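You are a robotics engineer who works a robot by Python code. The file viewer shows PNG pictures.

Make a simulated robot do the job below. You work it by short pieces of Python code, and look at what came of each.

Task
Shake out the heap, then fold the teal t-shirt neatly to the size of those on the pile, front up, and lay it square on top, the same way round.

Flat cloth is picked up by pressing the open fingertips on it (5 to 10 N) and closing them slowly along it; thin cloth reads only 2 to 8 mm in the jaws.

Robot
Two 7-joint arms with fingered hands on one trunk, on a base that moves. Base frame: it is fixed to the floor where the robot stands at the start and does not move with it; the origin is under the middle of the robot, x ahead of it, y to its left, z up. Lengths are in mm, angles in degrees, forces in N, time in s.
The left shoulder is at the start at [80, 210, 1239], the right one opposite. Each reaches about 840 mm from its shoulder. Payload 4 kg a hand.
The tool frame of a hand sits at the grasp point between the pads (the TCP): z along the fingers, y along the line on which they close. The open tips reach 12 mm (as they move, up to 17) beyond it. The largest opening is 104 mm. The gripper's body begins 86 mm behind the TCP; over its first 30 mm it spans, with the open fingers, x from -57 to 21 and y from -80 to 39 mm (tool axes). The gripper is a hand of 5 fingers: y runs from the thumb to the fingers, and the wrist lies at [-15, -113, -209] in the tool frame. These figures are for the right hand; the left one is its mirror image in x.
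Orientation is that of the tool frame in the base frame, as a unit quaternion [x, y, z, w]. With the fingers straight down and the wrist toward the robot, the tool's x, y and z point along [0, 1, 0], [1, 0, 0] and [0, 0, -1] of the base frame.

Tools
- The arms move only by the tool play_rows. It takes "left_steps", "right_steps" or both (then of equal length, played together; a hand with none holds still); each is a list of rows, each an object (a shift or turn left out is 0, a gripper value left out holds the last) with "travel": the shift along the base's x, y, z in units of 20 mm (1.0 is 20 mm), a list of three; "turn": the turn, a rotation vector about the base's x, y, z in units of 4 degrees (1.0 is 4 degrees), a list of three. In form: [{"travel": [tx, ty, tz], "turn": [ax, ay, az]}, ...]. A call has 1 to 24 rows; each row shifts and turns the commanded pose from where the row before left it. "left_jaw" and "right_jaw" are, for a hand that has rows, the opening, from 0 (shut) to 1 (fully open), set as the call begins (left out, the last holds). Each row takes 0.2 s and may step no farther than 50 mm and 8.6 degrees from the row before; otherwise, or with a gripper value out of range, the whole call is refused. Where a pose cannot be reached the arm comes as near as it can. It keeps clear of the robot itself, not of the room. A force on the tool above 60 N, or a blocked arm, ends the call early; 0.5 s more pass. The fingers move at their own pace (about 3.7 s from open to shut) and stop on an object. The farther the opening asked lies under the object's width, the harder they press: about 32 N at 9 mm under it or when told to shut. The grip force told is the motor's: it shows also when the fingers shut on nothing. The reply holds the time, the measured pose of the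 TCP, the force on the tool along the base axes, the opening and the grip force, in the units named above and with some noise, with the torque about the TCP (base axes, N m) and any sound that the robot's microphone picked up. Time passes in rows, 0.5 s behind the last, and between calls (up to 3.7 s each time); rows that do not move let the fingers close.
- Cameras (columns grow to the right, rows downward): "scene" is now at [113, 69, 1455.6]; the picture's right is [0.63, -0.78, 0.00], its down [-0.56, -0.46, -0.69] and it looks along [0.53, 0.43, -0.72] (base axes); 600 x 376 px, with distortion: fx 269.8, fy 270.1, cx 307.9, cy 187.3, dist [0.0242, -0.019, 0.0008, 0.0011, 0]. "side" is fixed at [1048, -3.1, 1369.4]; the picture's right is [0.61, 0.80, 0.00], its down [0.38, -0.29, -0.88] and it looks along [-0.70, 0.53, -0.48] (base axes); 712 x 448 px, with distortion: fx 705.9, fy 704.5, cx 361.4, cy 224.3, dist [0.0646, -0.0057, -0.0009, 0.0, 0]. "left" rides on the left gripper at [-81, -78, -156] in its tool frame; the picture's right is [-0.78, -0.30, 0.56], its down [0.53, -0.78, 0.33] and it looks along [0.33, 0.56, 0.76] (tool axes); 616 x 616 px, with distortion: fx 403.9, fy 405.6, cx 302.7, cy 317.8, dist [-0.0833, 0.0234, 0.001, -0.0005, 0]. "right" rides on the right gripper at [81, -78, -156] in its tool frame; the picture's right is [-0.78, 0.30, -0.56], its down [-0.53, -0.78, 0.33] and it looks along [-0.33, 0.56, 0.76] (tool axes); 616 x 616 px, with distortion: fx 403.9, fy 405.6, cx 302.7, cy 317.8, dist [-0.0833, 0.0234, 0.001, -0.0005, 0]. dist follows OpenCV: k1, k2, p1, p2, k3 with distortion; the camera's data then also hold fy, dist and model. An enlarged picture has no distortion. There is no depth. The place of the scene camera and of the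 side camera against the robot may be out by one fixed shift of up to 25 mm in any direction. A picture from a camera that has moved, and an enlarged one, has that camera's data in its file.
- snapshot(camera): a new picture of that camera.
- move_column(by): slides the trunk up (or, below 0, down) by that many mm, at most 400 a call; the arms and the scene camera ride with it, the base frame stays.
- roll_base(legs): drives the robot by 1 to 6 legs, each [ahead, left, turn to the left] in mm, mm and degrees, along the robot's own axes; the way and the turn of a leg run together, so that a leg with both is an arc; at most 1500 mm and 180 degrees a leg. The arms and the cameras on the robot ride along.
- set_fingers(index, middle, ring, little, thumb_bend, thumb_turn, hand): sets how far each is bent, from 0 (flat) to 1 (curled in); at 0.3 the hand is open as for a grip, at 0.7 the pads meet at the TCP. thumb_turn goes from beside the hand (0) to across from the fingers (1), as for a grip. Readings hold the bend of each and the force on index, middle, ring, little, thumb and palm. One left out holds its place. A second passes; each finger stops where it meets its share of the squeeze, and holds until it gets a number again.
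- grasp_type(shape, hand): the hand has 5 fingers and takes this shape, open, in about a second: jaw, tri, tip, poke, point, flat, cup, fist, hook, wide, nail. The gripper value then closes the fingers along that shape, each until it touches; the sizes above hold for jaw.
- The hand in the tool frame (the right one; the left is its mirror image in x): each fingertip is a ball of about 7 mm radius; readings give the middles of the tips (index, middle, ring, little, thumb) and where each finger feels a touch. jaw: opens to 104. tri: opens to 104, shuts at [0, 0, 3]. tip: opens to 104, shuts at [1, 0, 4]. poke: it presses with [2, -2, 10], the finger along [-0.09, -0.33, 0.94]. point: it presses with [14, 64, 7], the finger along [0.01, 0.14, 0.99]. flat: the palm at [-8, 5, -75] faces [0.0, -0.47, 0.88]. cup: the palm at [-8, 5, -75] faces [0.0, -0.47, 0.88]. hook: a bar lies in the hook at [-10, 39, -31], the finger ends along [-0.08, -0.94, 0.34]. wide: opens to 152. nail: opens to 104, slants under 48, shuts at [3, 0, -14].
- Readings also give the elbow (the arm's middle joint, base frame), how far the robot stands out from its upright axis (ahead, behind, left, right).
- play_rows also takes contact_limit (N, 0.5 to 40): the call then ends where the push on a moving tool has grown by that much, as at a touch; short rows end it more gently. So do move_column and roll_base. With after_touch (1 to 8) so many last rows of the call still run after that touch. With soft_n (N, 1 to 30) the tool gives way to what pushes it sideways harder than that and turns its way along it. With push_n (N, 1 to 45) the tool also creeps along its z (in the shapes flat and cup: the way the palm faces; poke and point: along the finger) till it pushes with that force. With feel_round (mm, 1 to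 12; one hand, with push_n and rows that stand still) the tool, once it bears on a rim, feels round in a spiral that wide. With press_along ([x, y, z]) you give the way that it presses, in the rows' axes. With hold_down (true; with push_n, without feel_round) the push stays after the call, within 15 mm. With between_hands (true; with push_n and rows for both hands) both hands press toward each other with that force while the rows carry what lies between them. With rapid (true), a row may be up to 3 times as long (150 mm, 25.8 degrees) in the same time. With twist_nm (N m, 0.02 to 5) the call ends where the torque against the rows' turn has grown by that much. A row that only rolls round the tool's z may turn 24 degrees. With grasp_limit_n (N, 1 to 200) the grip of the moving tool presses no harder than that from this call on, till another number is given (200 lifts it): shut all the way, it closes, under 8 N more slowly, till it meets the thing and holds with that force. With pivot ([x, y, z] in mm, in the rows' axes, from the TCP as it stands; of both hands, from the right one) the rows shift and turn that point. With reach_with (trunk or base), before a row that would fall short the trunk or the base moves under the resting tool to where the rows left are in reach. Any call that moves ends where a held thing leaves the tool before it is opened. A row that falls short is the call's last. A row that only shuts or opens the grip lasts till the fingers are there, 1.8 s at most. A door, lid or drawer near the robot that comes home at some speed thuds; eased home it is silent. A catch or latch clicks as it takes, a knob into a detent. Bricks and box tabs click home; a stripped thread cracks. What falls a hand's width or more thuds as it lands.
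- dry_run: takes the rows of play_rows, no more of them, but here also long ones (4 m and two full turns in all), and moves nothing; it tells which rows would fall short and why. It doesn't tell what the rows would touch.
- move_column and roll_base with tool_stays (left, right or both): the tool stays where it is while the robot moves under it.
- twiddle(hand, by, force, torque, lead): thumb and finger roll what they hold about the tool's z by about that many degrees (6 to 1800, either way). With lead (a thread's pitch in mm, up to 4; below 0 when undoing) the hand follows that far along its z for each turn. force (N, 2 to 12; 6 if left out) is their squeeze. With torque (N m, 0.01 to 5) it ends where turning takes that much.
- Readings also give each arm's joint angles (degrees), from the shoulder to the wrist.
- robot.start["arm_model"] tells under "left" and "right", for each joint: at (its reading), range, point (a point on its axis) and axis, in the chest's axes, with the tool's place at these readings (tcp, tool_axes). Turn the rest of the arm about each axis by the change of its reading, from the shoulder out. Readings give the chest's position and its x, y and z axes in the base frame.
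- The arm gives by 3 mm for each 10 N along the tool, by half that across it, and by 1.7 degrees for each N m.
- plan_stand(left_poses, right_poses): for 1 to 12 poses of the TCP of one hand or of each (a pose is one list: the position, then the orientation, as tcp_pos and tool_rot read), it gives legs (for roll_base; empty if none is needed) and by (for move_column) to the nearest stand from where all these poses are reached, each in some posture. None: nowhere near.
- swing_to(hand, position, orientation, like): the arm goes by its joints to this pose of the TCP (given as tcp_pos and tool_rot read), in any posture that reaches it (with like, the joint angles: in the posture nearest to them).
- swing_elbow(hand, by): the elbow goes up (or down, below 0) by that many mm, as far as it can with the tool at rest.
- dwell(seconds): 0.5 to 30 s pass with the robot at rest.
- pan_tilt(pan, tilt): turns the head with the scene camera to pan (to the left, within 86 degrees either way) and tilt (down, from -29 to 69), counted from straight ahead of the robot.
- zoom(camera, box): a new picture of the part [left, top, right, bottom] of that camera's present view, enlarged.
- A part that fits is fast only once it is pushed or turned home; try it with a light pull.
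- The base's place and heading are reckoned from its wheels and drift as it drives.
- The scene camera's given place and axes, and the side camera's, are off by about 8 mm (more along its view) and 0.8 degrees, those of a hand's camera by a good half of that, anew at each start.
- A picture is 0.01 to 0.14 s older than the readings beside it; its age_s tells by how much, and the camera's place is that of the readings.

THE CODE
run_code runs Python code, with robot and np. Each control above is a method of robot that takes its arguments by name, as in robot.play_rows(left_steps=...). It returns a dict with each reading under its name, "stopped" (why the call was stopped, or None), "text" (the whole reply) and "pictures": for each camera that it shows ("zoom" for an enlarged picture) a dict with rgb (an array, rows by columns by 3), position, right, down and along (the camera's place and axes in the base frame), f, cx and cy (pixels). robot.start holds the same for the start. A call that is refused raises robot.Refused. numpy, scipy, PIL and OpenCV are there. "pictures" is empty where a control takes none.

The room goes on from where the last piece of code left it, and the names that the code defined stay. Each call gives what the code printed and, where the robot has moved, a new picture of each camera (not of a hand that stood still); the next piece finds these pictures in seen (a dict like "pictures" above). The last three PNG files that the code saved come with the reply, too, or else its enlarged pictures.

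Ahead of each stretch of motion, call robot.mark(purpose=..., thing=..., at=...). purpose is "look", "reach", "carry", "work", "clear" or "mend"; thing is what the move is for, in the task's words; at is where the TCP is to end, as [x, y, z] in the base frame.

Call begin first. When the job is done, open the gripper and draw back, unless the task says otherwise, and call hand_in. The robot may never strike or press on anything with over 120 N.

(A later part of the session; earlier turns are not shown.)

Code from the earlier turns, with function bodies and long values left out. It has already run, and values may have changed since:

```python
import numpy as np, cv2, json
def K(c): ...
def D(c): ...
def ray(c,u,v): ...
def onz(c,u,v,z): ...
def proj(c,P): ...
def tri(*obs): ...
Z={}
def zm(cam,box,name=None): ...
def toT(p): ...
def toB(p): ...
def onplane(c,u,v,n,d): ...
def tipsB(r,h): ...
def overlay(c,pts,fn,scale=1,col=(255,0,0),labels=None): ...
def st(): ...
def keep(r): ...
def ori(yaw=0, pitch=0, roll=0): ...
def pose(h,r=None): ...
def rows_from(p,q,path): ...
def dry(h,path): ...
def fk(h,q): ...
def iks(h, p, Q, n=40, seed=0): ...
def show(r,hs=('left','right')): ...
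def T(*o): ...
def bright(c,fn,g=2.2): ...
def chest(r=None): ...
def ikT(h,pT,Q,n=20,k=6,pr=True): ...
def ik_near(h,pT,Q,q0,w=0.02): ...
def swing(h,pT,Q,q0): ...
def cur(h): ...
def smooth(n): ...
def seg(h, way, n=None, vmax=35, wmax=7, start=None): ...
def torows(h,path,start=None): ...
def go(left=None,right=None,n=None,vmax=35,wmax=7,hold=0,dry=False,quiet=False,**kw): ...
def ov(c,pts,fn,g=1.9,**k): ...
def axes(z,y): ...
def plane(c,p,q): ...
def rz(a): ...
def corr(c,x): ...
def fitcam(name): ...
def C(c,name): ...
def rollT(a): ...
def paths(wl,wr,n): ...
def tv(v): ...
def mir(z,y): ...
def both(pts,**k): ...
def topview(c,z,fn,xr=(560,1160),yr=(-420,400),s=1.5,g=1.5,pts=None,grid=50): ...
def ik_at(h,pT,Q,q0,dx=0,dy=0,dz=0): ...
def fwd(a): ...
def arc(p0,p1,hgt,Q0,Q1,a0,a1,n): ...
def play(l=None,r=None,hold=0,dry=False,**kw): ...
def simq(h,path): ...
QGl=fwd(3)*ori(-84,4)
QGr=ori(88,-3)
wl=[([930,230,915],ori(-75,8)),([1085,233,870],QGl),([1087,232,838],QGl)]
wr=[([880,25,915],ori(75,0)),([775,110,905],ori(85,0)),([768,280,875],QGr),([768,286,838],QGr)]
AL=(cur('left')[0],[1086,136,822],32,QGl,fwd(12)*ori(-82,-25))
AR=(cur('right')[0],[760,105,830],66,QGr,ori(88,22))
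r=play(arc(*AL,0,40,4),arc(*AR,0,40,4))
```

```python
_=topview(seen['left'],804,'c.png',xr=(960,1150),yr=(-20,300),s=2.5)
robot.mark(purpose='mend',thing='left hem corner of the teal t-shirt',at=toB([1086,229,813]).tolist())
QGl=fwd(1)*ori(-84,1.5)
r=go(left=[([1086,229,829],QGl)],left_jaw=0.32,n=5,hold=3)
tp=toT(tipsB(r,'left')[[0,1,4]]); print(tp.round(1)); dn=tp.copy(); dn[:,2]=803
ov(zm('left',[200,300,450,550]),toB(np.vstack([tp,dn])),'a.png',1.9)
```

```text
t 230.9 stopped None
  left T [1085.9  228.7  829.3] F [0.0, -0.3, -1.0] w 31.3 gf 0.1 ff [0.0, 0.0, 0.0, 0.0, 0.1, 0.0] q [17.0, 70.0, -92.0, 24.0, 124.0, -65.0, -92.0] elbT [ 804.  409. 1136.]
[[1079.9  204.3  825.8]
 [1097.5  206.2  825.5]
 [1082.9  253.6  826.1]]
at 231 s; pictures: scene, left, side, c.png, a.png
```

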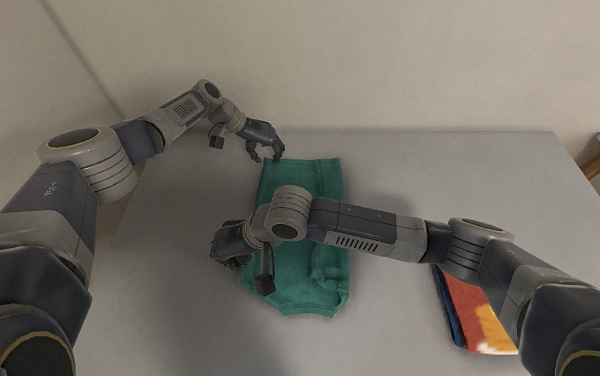

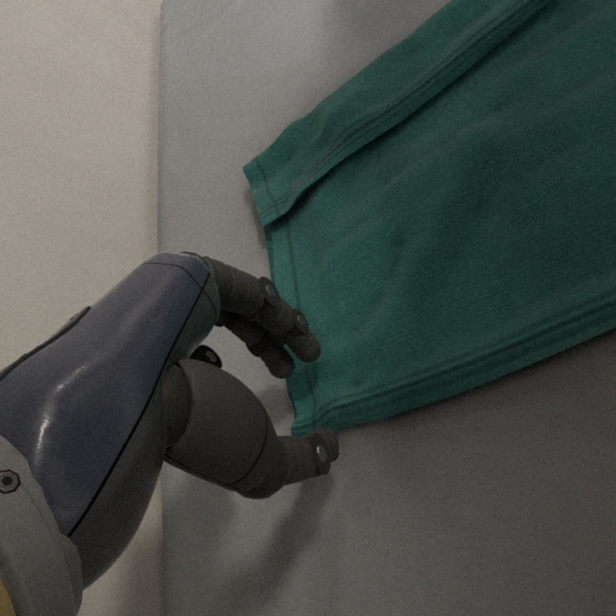

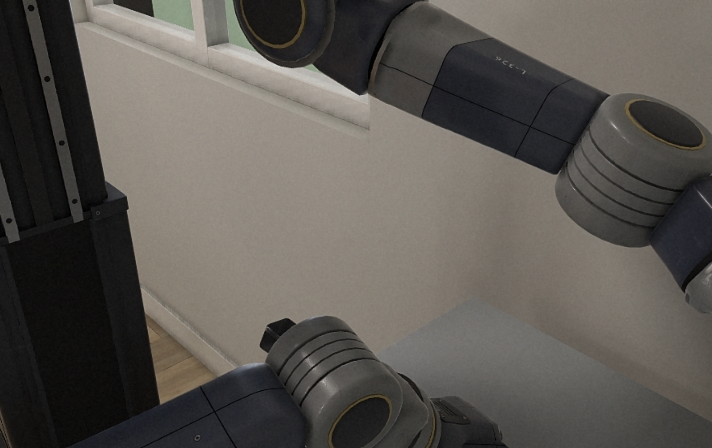

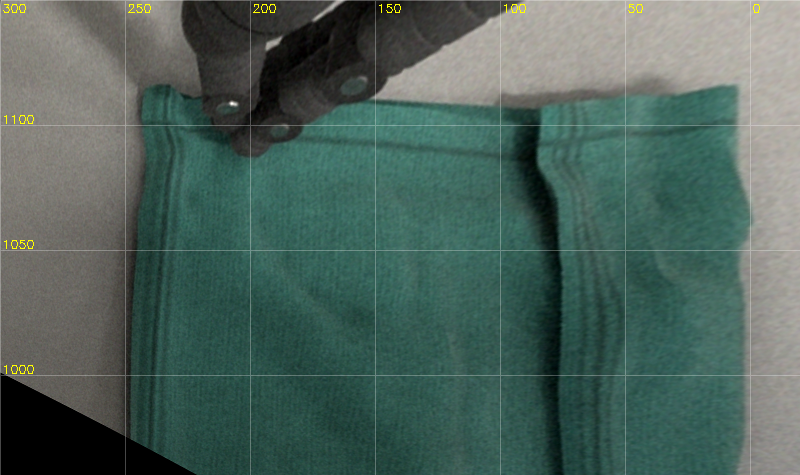

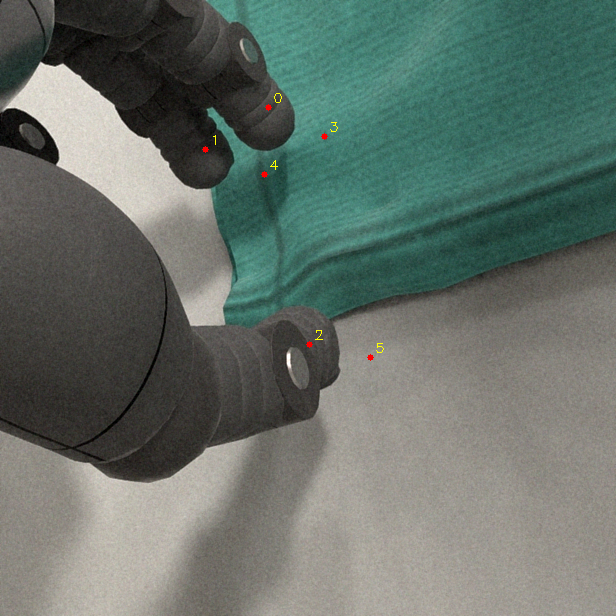

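```python
r=go(left=[([1086,226,815],QGl)],n=3,quiet=True)
r=keep(robot.play_rows(left_steps=[tv([0,0,0])]*5,push_n=8)); show(r,('left',)); print(toT(tipsB(r,'left')[[0,1,4]]).round(1).tolist())
r=keep(robot.play_rows(left_steps=[tv([0,-2.0,0])]*6+[tv([0,0,0])]*3,left_jaw=0.0,push_n=8)); show(r,('left',)); print(r['left_fingertips'])
bright(zm('left',[200,300,450,550]),'a.png',1.9)
```

```text
t 233.0 stopped None
  left T [1086.7  225.1  812.3] F [-0.1, 0.8, 7.1] w 34.8 gf 0.0 ff [0.0, 0.1, 0.1, 0.1, 1.7, 0.0] q [13.0, 68.0, -90.0, 17.0, 125.0, -66.0, -96.0] elbT [ 806.  390. 1126.]
[[1079.4, 201.0, 808.9], [1097.6, 203.3, 809.6], [1084.5, 249.9, 809.2]]
t 235.3 stopped None
  left T [1086.9  213.1  812.9] F [2.2, 1.3, 6.2] w 0.0 gf 18.2 ff [0.0, 0.0, 0.1, 0.0, 2.0, 0.1] q [12.0, 68.0, -89.0, 17.0, 125.0, -66.0, -95.0] elbT [ 808.  384. 1126.]
[[-6.1, 3.7, 4.8], [13.3, 0.6, 2.2], [24.4, -6.3, -59.3], [36.0, -7.7, -65.5], [2.1, -10.7, 4.9]]
at 236 s; pictures: scene, left, side, a.png
```

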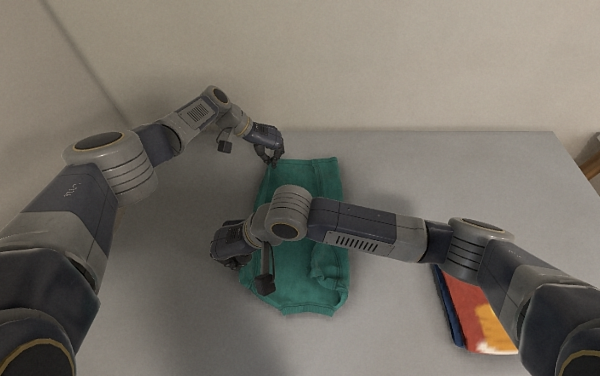

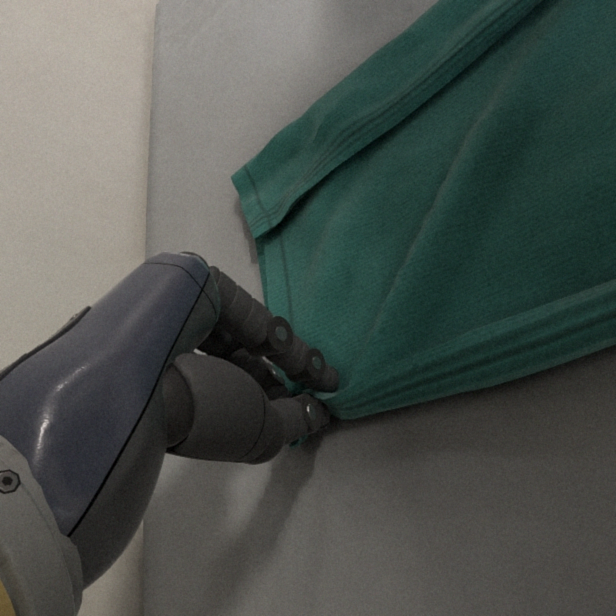

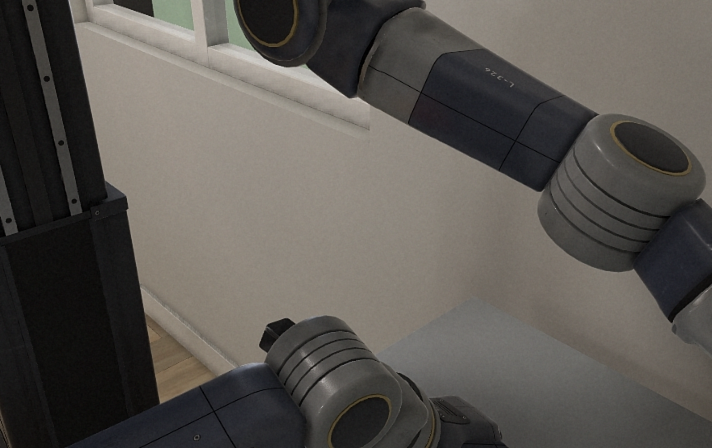

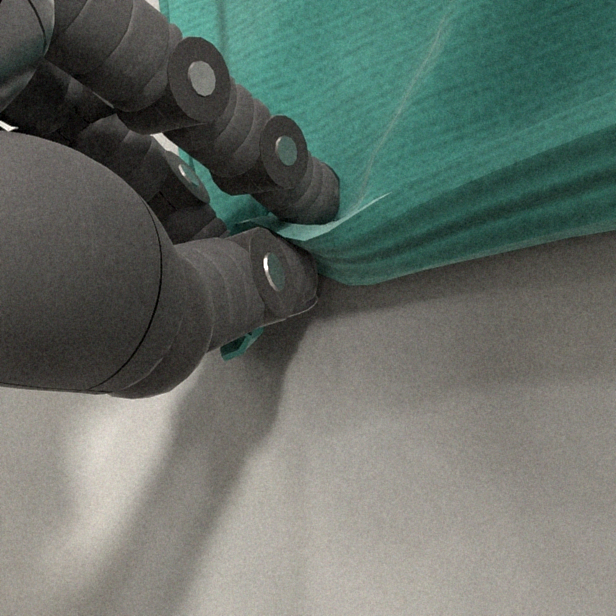

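```python
robot.mark(purpose='work',thing='fold the left side of the teal t-shirt in',at=toB([1086,145,822]).tolist())
AL=(cur('left')[0],[1086,150,823],30,QGl,fwd(12)*ori(-82,-25)); AR=(AR[0],[760,115,832],66,QGr,ori(88,22))
r=play(arc(*AL,0,180,13),arc(*AR,40,180,13))
c=C(zm('scene',[205,135,415,345],'top3'),'scene')
_=topview(c,806,'a.png',xr=(640,1190),yr=(-150,360),s=1.6)
_=topview(robot.snapshot(camera='left')['pictures']['left'],806,'b.png',xr=(880,1160),yr=(-100,300),s=2)
_=topview(robot.snapshot(camera='right')['pictures']['right'],806,'c.png',xr=(640,920),yr=(-100,300),s=2)
```

```text
t 240.2 stopped None
  left T [1085.5  150.5  819.9] F [-1.4, 1.3, -0.8] w 0.0 gf 18.5 ff [0.0, 0.0, 0.0, 0.0, 0.0, 0.0] q [3.0, 77.0, -112.0, 38.0, 101.0, -48.0, -49.0] elbT [ 833.  341. 1179.]
  right T [760.8 113.4 831.7] F [0.4, -1.5, 2.8] w 0.0 gf 18.2 ff [0.0, 0.1, 0.0, 0.0, 0.1, 0.0] q [73.0, 39.0, -122.0, 103.0, 86.0, -41.0, -66.0] elbT [ 582. -307. 1014.]
at 240 s; pictures: scene, right, left, side, a.png, b.png, c.png
```

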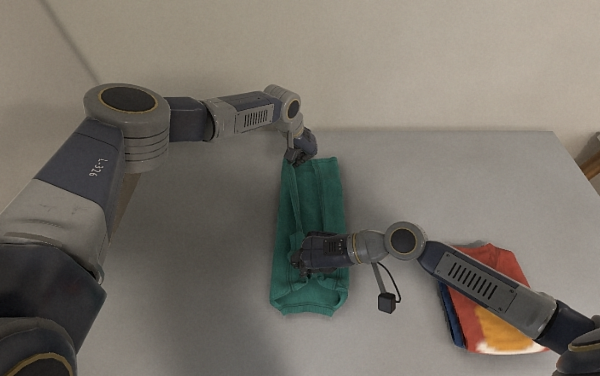

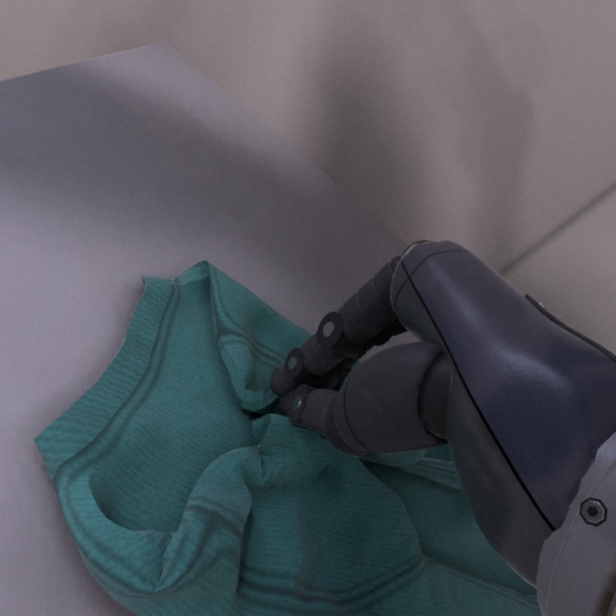

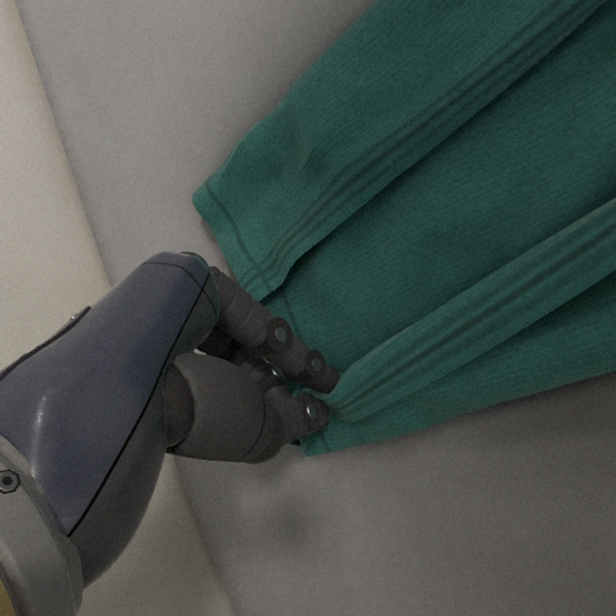

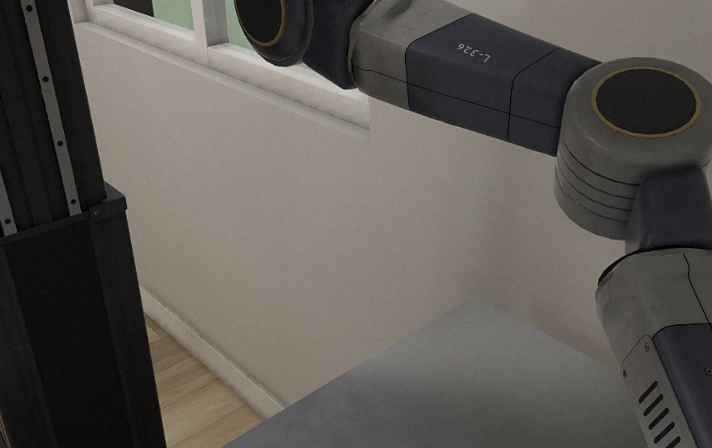

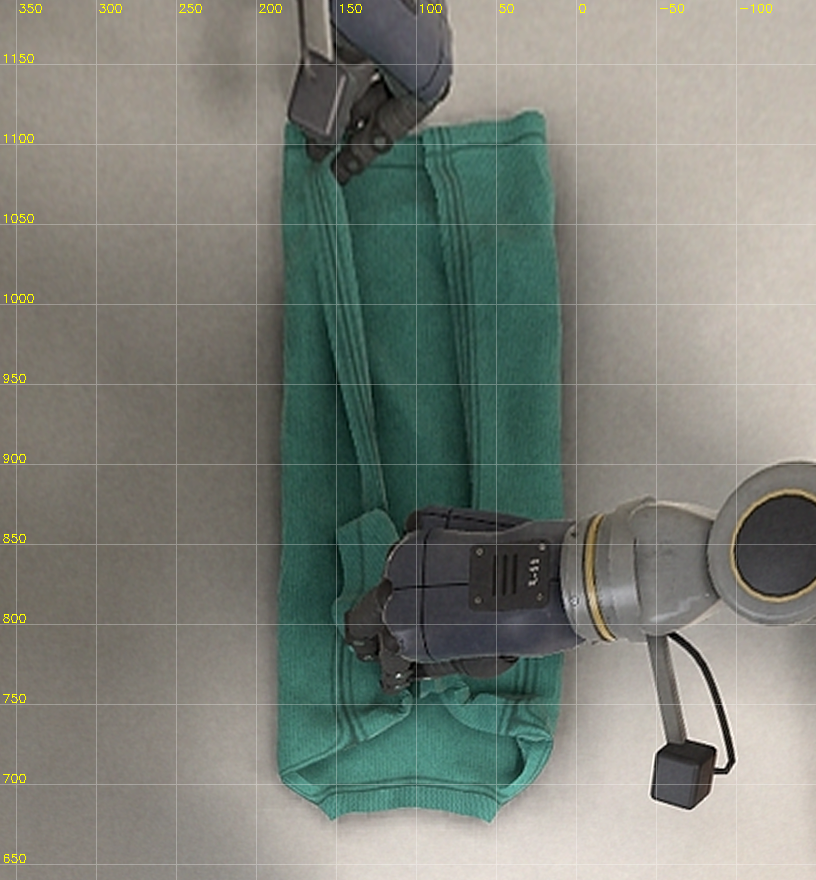

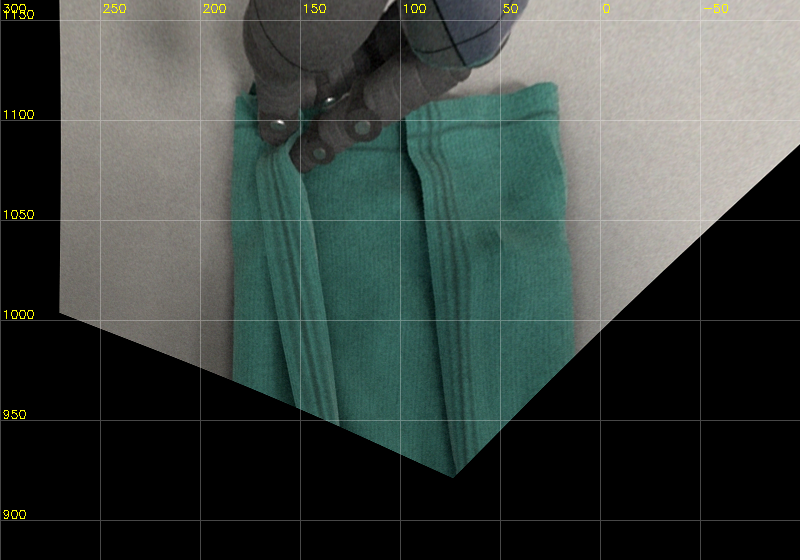

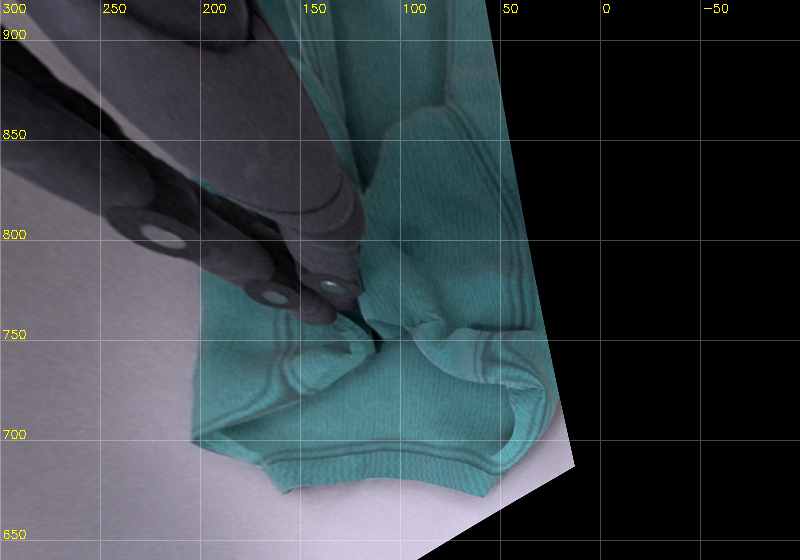

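```python
robot.mark(purpose='clear',thing='teal t-shirt',at=toB([1040,140,900]).tolist())
r=go(left=[([1086,153,823],fwd(14)*ori(-82,-34))],n=3,quiet=True)
rows=[tv([0,-1.5,1.8])]*4
r=keep(robot.play_rows(left_steps=rows,right_steps=[tv([0,-1,2.5])]*4,left_jaw=0.25,right_jaw=0.2))
pl_,pr_=cur('left')[0],cur('right')[0]
r=go(left=[(pl_+[0,-14,16],None),(pl_+[-30,30,80],fwd(8)*ori(-75,-10))],right=[(pr_+[0,-8,25],None),(pr_+[-10,-110,70],ori(80,10))],vmax=20)
c=C(zm('scene',[235,135,385,345],'top3'),'scene')
_=topview(c,808,'a.png',xr=(640,1160),yr=(-80,280),s=1.8)
bright(zm('scene',[255,225,365,330]),'b.png',1.8)
```

```text
t 245.1 stopped None
  left T [1055.8  177.3  910.7] F [-3.0, -0.6, -2.1] w 26.2 gf 0.0 ff [0.1, 0.1, 0.0, 0.0, 0.0, 0.0] q [25.0, 85.0, -106.0, 63.0, 108.0, -47.0, -46.0] elbT [ 804.  451. 1218.]
  right T [7.504e+02 9.000e-01 9.123e+02] F [1.8, -0.6, 1.8] w 20.8 gf 0.0 ff [0.0, 0.0, 0.1, 0.0, 0.0, 0.1] q [85.0, 60.0, -116.0, 125.0, 82.0, -51.0, -45.0] elbT [ 545. -377. 1096.]
at 245 s; pictures: scene, right, left, side, a.png, b.png
```

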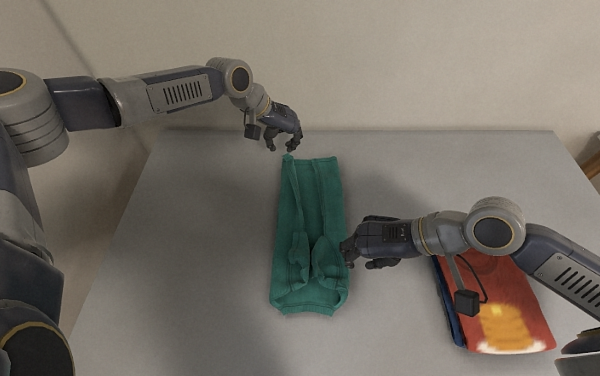

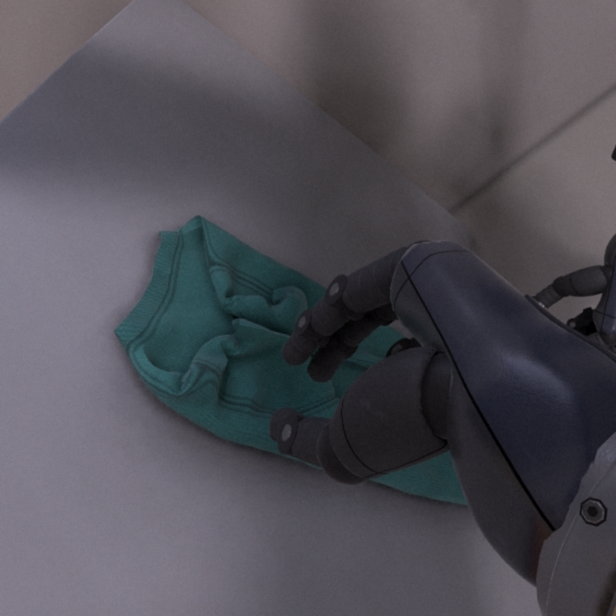

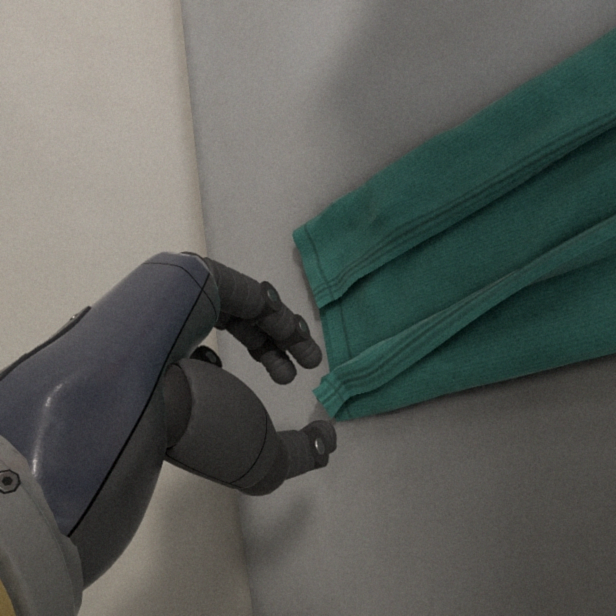

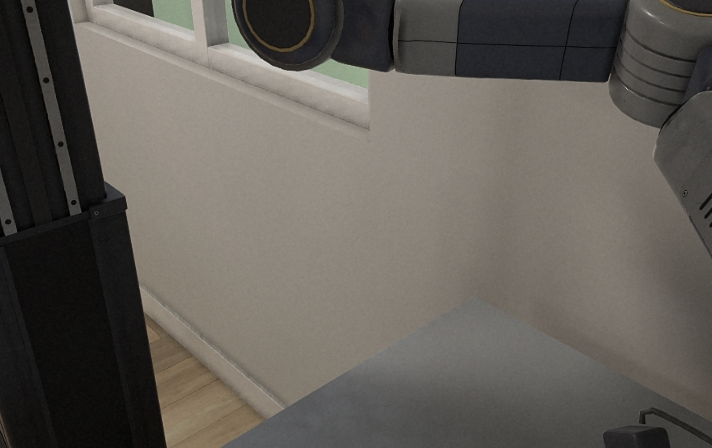

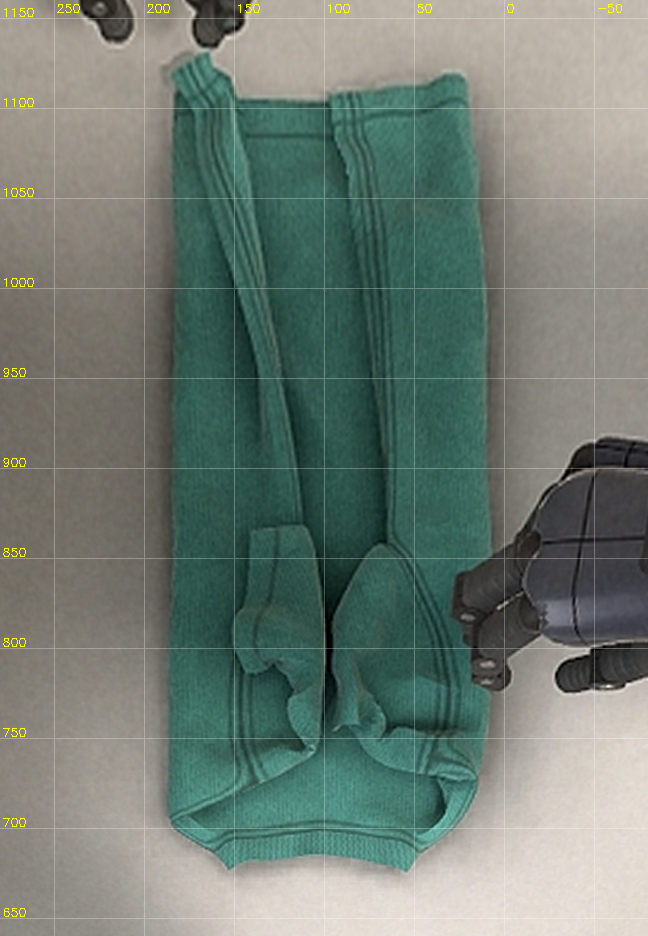

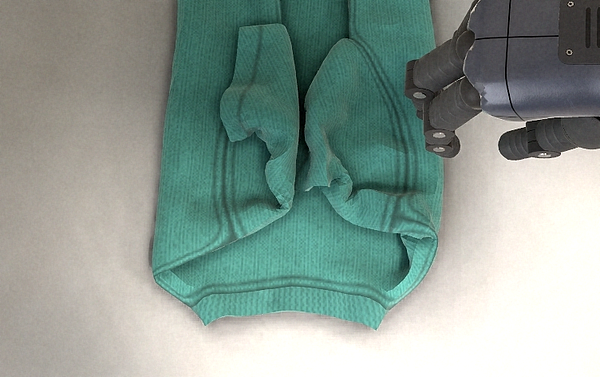

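```python
bright(zm('left',[280,300,480,450],'l23'),'a.png',2.0); bright(zm('right',[100,200,340,440],'r23'),'b.png',1.9); bright(zm('scene',[272,145,345,205],'s23'),'c.png',1.9)
```

```text
at 245 s; pictures: a.png, b.png, c.png
```

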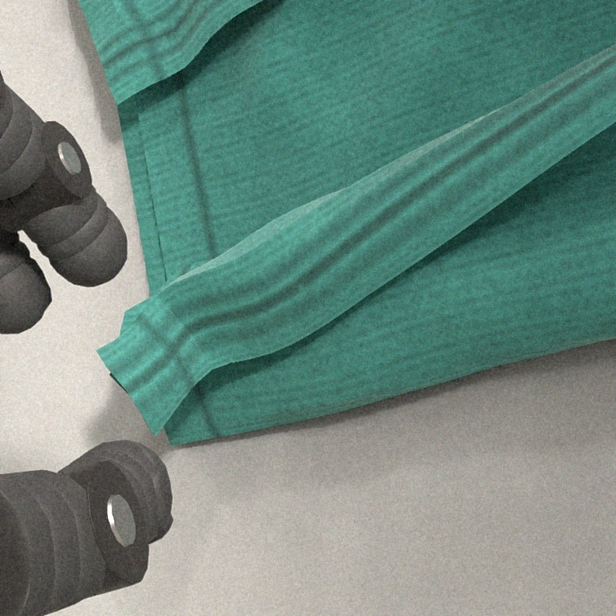

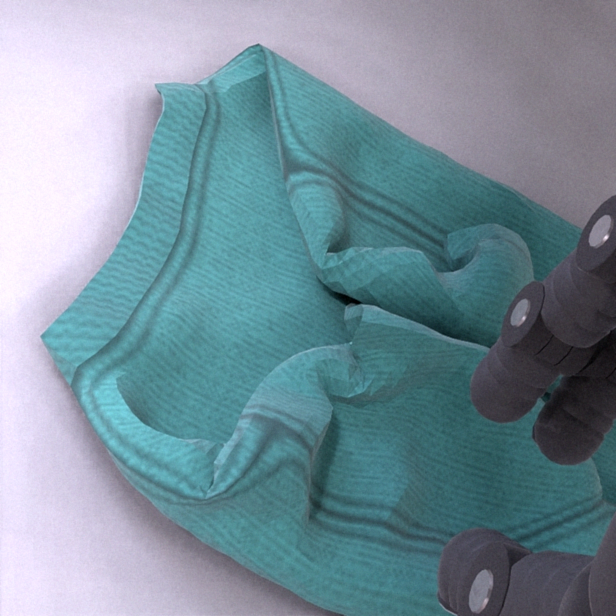

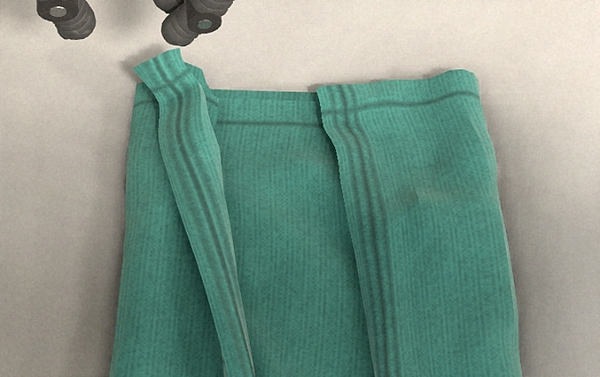

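```python
sc=C(Z['s23'],'scene')
print('band outer corner',T((Z['l23'],157,433),(sc,135,69)),'inner',T((Z['l23'],97,351),(sc,180,49)),'stitch',T((Z['l23'],177,356),(sc,168,80)))
print('base corner',T((Z['l23'],171,445),(sc,136,84)),'right flap corner',T((Z['l23'],117,104),(sc,317,88)))
s2=C(zm('scene',[255,225,365,330],'s24'),'scene')
for n,p,q in [('loop top',(205,497),(437,238)),('collarR',(41,338),(375,329)),('collarL',(155,85),(208,326)),('Lshoulder',(260,45),(153,279)),('Rseam',(268,415),(398,215)),('Lsleeve',(322,268),(291,207)),('Rsleeve',(347,308),(307,188)),('Lcuff',(448,235),(232,141))]:
    print(n,T((Z['r23'],*p),(s2,*q)))
```

```text
band outer corner ([1106.4, 183.2, 818.8], [1.1, 1.1]) inner ([1116.3, 161.8, 822.5], [0.7, 0.7]) stitch ([1094.7, 167.2, 823.3], [2.0, 2.0])
base corner ([1119.0, 185.2, 794.2], [0.7, 0.7]) right flap corner ([1108.8, 96.7, 803.6], [0.8, 0.8])
loop top ([718.8, 18.3, 831.5], [2.1, 2.1])
collarR ([673.6, 54.4, 811.2], [1.8, 1.8])
collarL ([674.4, 150.3, 812.6], [1.3, 1.3])
Lshoulder ([698.5, 183.4, 818.9], [0.9, 0.9])
Rseam ([728.3, 41.3, 838.1], [3.6, 3.6])
Lsleeve ([737.5, 103.8, 823.3], [2.5, 2.5])
Rsleeve ([748.6, 94.3, 822.8], [3.0, 3.0])
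Lcuff ([778.3, 141.3, 822.6], [2.0, 2.0])
at 245 s; pictures: 312_zoom.png
```

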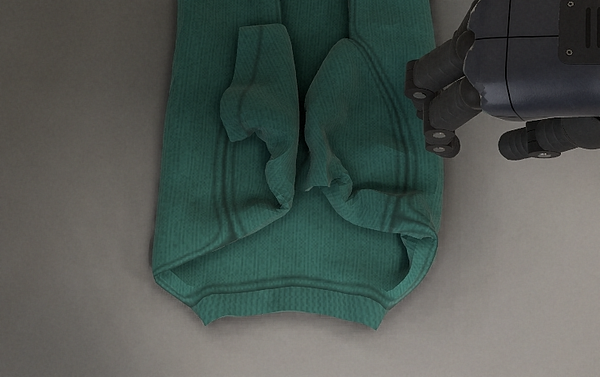

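```python
Qp=ori(25,0)
go(right=[([732,30,870],Qp),([730,28,815],Qp)],dry=True)
robot.mark(purpose='work',thing='crease the shoulder fold of the teal t-shirt',at=toB([730,28,818]).tolist())
r=go(right=[([735,22,875],Qp),([730,28,850],Qp),([730,28,822],Qp)],vmax=18,quiet=True)
r=keep(robot.play_rows(right_steps=[tv([0,0,0])]*7,push_n=14)); show(r,('right',)); print(toT(tipsB(r,'right')[[0,1,4]]).round(1).tolist())
bright(zm('right',[100,250,400,550]),'a.png',1.9)
r=go(right=[([730,28,850],Qp),([790,20,900],Qp)],vmax=20,hold=2)
bright(zm('scene',[255,225,365,330]),'b.png',1.8)
```

```text
['every row is in reach']
t 250.2 stopped None
  right T [732.1  29.  814.2] F [0.0, -4.1, 14.1] w 19.7 gf 0.1 ff [0.1, 0.1, 0.0, 0.1, 0.1, 0.0] q [63.0, 50.0, -148.0, 124.0, -12.0, -66.0, 76.0] elbT [ 640. -332. 1061.]
[[743.3, 43.0, 809.8], [750.5, 27.6, 811.3], [716.3, 21.3, 811.1]]
t 252.6 stopped None
  right T [788.8  19.1 895.2] F [-0.4, -0.4, 1.2] w 21.3 gf 0.0 ff [0.0, 0.0, 0.0, 0.1, 0.0, 0.1] q [57.0, 58.0, -122.0, 131.0, 13.0, -72.0, 64.0] elbT [ 668. -342. 1092.]
at 253 s; pictures: scene, right, side, a.png, b.png
```

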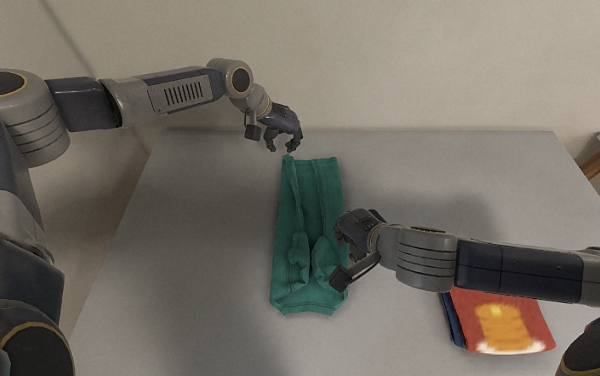

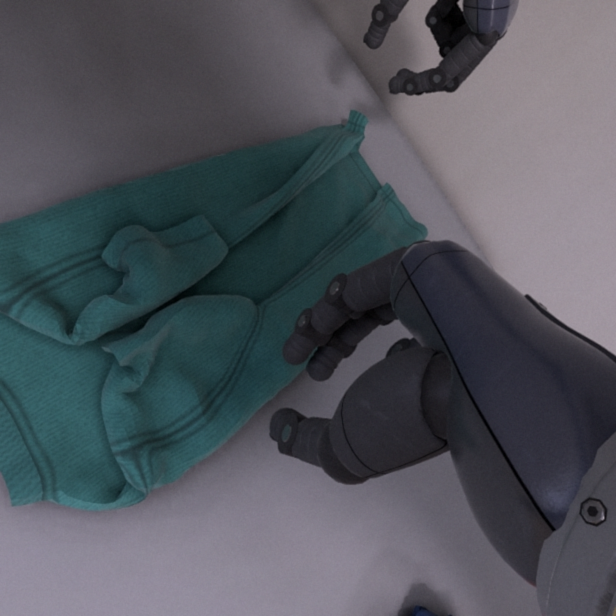

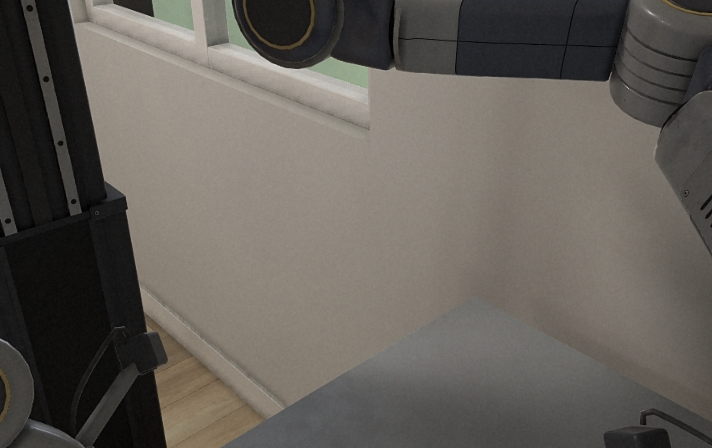

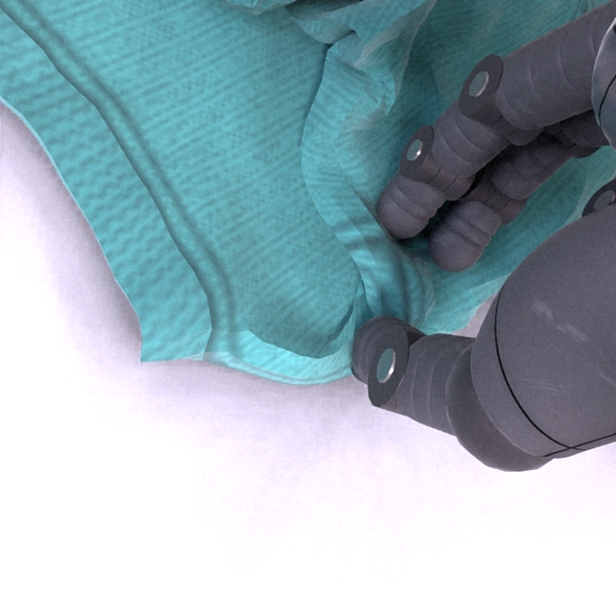

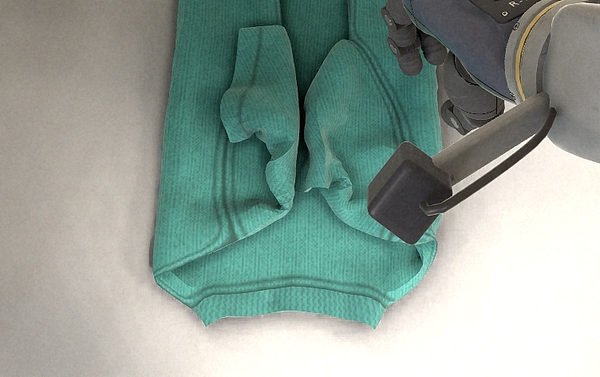

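```python
def pair(yaw,pitch,roll):
    return rollT(-roll)*ori(-yaw,pitch), rollT(roll)*ori(yaw,pitch)
print(toT(pair(0,0,20)[0].as_matrix()[:,2]))
def campos(h,p,Q): return toT(toB(p)+Q.apply([-81 if h=='left' else 81,-78,-156]))
for yaw,roll in ((28,4),(30,7),(33,4)):
    Ql_,Qr_=pair(yaw,-2,roll)
    print(yaw,roll,campos('left',[1100,160,813],Ql_).round(),campos('right',[1103,45,813],Qr_).round())
    go(left=[([1095,175,880],Ql_),([1100,160,850],Ql_),([1100,160,813],Ql_)],right=[([1080,25,880],Qr_),([1103,45,850],Qr_),([1103,45,813],Qr_)],dry=True)
```

```text
[ 9.96282478e-18 -3.42020143e-01 -9.39692621e-01]
28 4 [998. 134. 974.] [1001.   71.  974.]
['every row is in reach']
30 7 [997. 146. 975.] [1000.   59.  975.]
['every row is in reach']
33 4 [995. 143. 973.] [998.  62. 973.]
['every row is in reach']
at 253 s; pictures: scene, side
```

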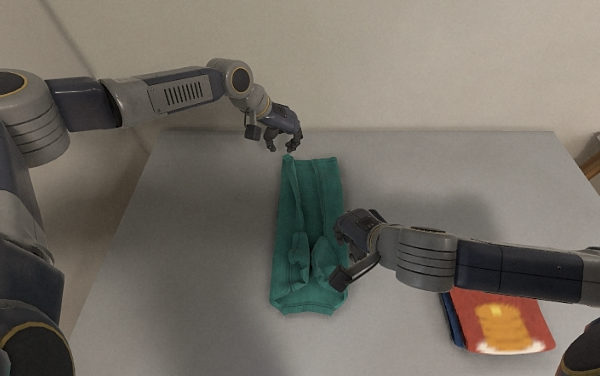

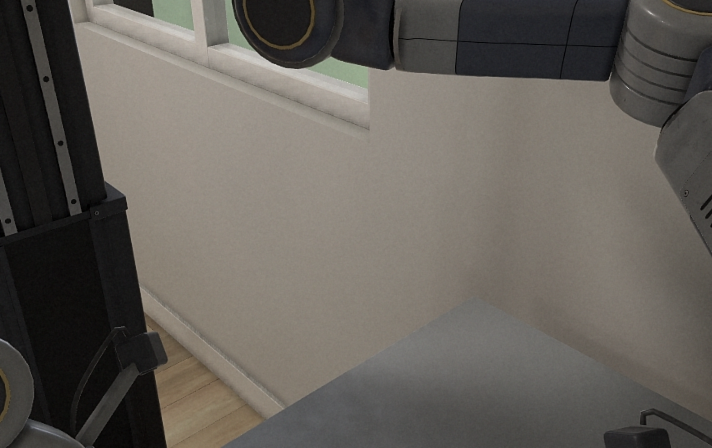

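```python
QHl,QHr=pair(30,-2,5)
robot.mark(purpose='reach',thing='hem of the teal t-shirt',at=toB([1100,160,813]).tolist())
r=go(left=[([1095,172,880],QHl),([1100,160,846],QHl)],right=[([1080,25,885],QHr),([1103,45,846],QHr)],left_jaw=0.31,right_jaw=0.31,vmax=30)
for h,fn in (('left','a.png'),('right','b.png')):
    tp=toT(tipsB(r,h)[[0,1,4]]); print(tp.round(1)); dn=tp.copy(); dn[:,2]=803
    ov(zm(h,[200,300,450,550] if h=='left' else [160,300,410,550]),toB(np.vstack([tp,dn])),fn,1.9)
c=C(zm('scene',[235,185,385,345],'top4'),'scene')
_=topview(c,812,'c.png',xr=(640,960),yr=(-50,250),s=2.2)
```

```text
t 256.7 stopped None
  left T [1100.3  159.8  845.7] F [-1.5, -0.2, -1.7] w 31.3 gf 0.0 ff [0.1, 0.0, 0.0, 0.0, 0.1, 0.1] q [18.0, 81.0, -119.0, 56.0, 96.0, -24.0, 12.0] elbT [ 818.  418. 1202.]
  right T [1103.4   44.9  845.2] F [2.1, -0.6, 2.4] w 30.8 gf 0.1 ff [0.0, 0.0, 0.1, 0.1, 0.1, 0.0] q [20.0, 68.0, -94.0, 54.0, 73.0, -37.0, 9.0] elbT [ 796. -228. 1130.]
[[1116.7  141.   842.7]
 [1124.3  155.7  841.8]
 [1079.5  172.3  842.3]]
[[1119.3   64.6  842.2]
 [1127.2   50.   840.9]
 [1082.7   33.7  842.4]]
at 257 s; pictures: scene, right, left, side, a.png, b.png, c.png
```

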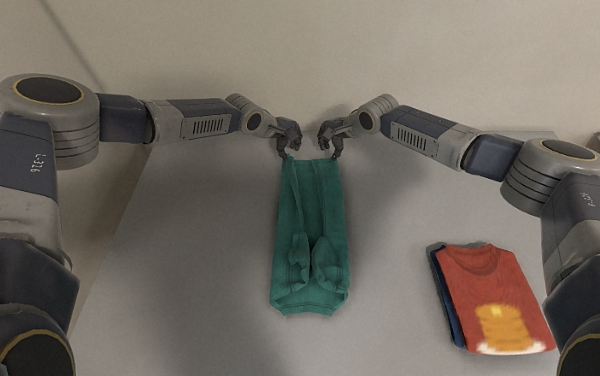

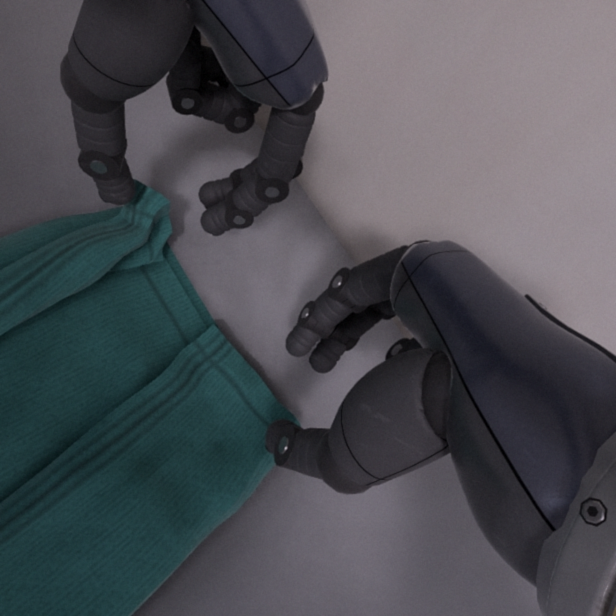

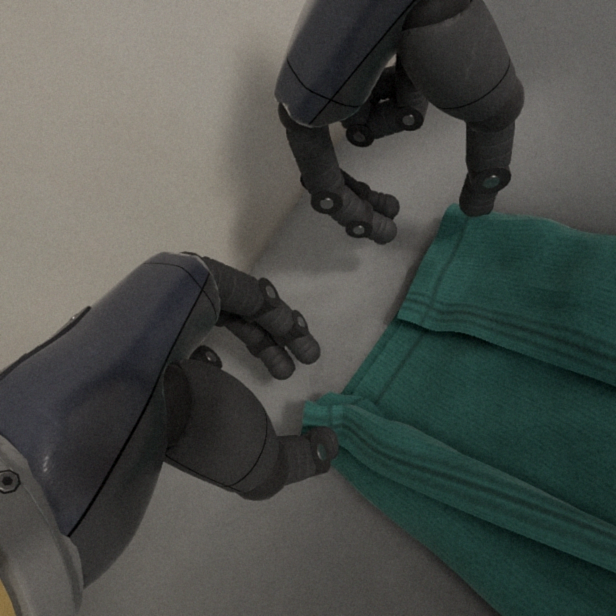

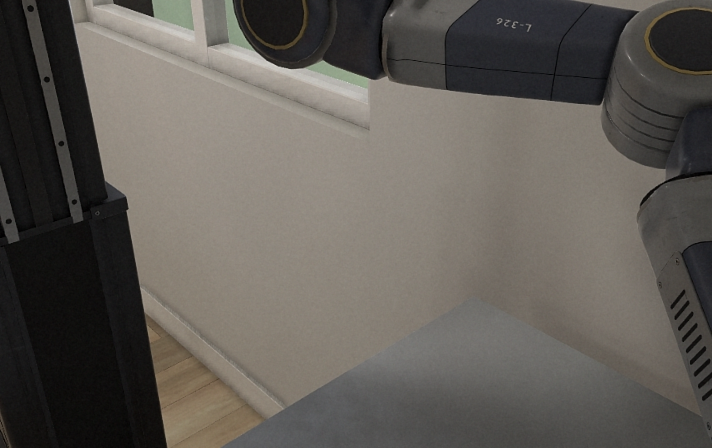

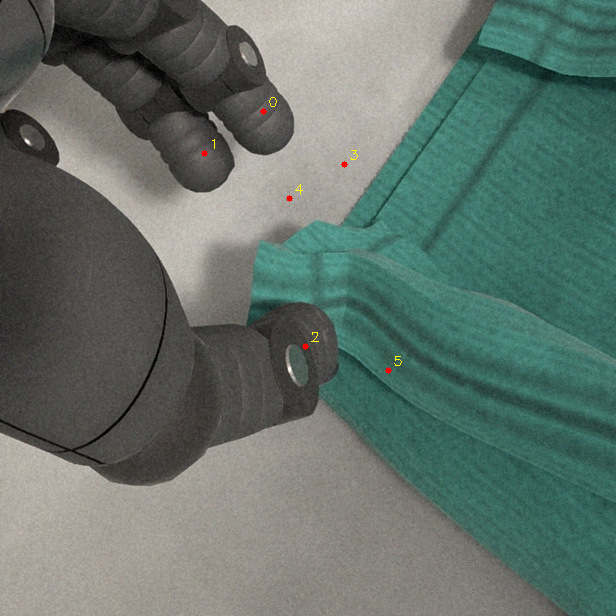

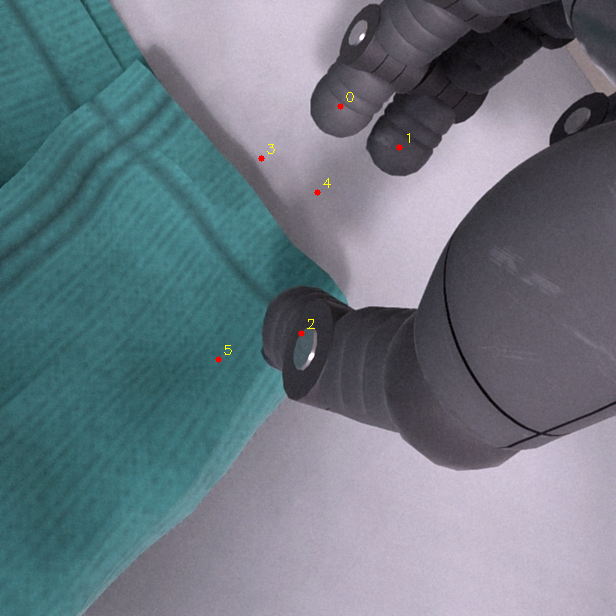

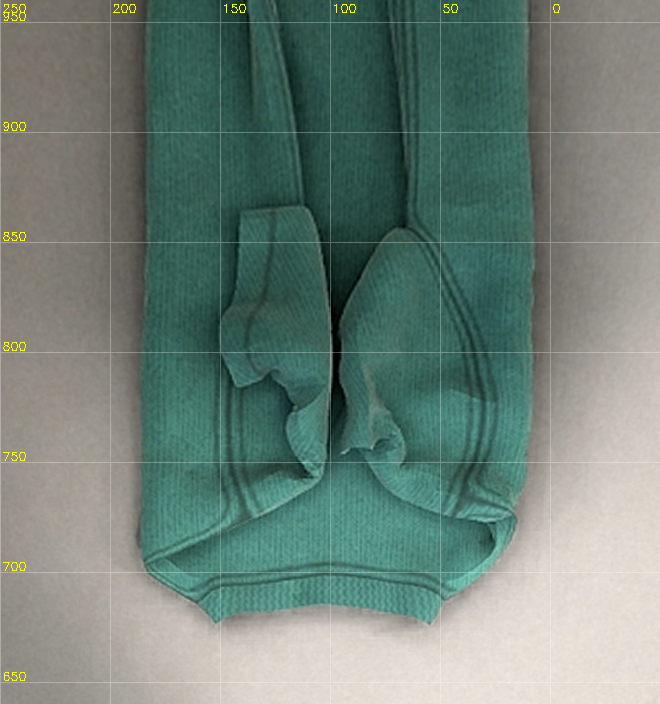

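```python
r=go(left=[([1100,163,816],QHl)],right=[([1102,44,816],QHr)],n=4,quiet=True)
r=keep(robot.play_rows(left_steps=[tv([0,0,0])]*6,right_steps=[tv([0,0,0])]*6,push_n=8)); show(r)
for h in ('left','right'): print(toT(tipsB(r,h)[[0,1,4]]).round(1).tolist())
bright(zm('left',[200,150,550,500]),'c.png',1.9)
r=keep(robot.play_rows(left_steps=[tv([-1.7,1,0])]*6+[tv([0,0,0])]*3,right_steps=[tv([-1.7,-1,0])]*6+[tv([0,0,0])]*3,left_jaw=0.0,right_jaw=0.0,push_n=7)); show(r)
for h in ('left','right'): print(r[h+'_fingertips'])
bright(zm('left',[200,150,550,500]),'a.png',1.9); bright(zm('right',[60,150,410,500]),'b.png',1.9)
```

```text
t 259.7 stopped None
  left T [1100.1  162.8  812.8] F [-2.2, 1.0, 6.7] w 32.4 gf 0.0 ff [0.0, 0.1, 0.0, 0.0, 0.1, 0.1] q [18.0, 75.0, -117.0, 51.0, 96.0, -22.0, 6.0] elbT [ 814.  413. 1171.]
  right T [1101.8   44.1  814.4] F [0.2, -1.0, 8.6] w 32.4 gf 0.0 ff [0.1, 0.0, 0.0, 0.0, 0.0, 0.0] q [19.0, 65.0, -94.0, 50.0, 73.0, -34.0, 5.0] elbT [ 792. -218. 1112.]
[[1116.5, 144.0, 809.9], [1124.1, 158.7, 809.0], [1078.0, 175.5, 809.4]]
[[1117.7, 63.8, 811.4], [1125.6, 49.3, 810.2], [1081.2, 32.9, 811.5]]
t 262.0 stopped None
  left T [1089.5  167.1  813.7] F [-0.2, -0.7, 7.4] w 0.0 gf 18.1 ff [0.0, 2.6, 0.0, 0.0, 0.0, 0.1] q [20.0, 76.0, -119.0, 55.0, 92.0, -20.0, 11.0] elbT [ 811.  423. 1178.]
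  right T [1090.8   38.9  815. ] F [0.4, -1.1, 7.1] w 0.0 gf 17.9 ff [0.1, 0.1, 0.0, 0.0, 0.1, 0.0] q [22.0, 64.0, -95.0, 54.0, 70.0, -34.0, 8.0] elbT [ 785. -231. 1111.]
[[-11.8, -0.1, 3.5], [8.2, 4.0, 5.0], [24.7, -6.9, -59.8], [36.5, -7.3, -65.6], [0.7, -11.3, 3.8]]
[[7.4, 0.6, 4.2], [-6.7, 1.4, 4.8], [-25.5, -7.5, -60.0], [-36.4, -8.0, -64.9], [-1.3, -11.4, 2.2]]
at 263 s; pictures: scene, right, left, side, c.png, a.png, b.png
```

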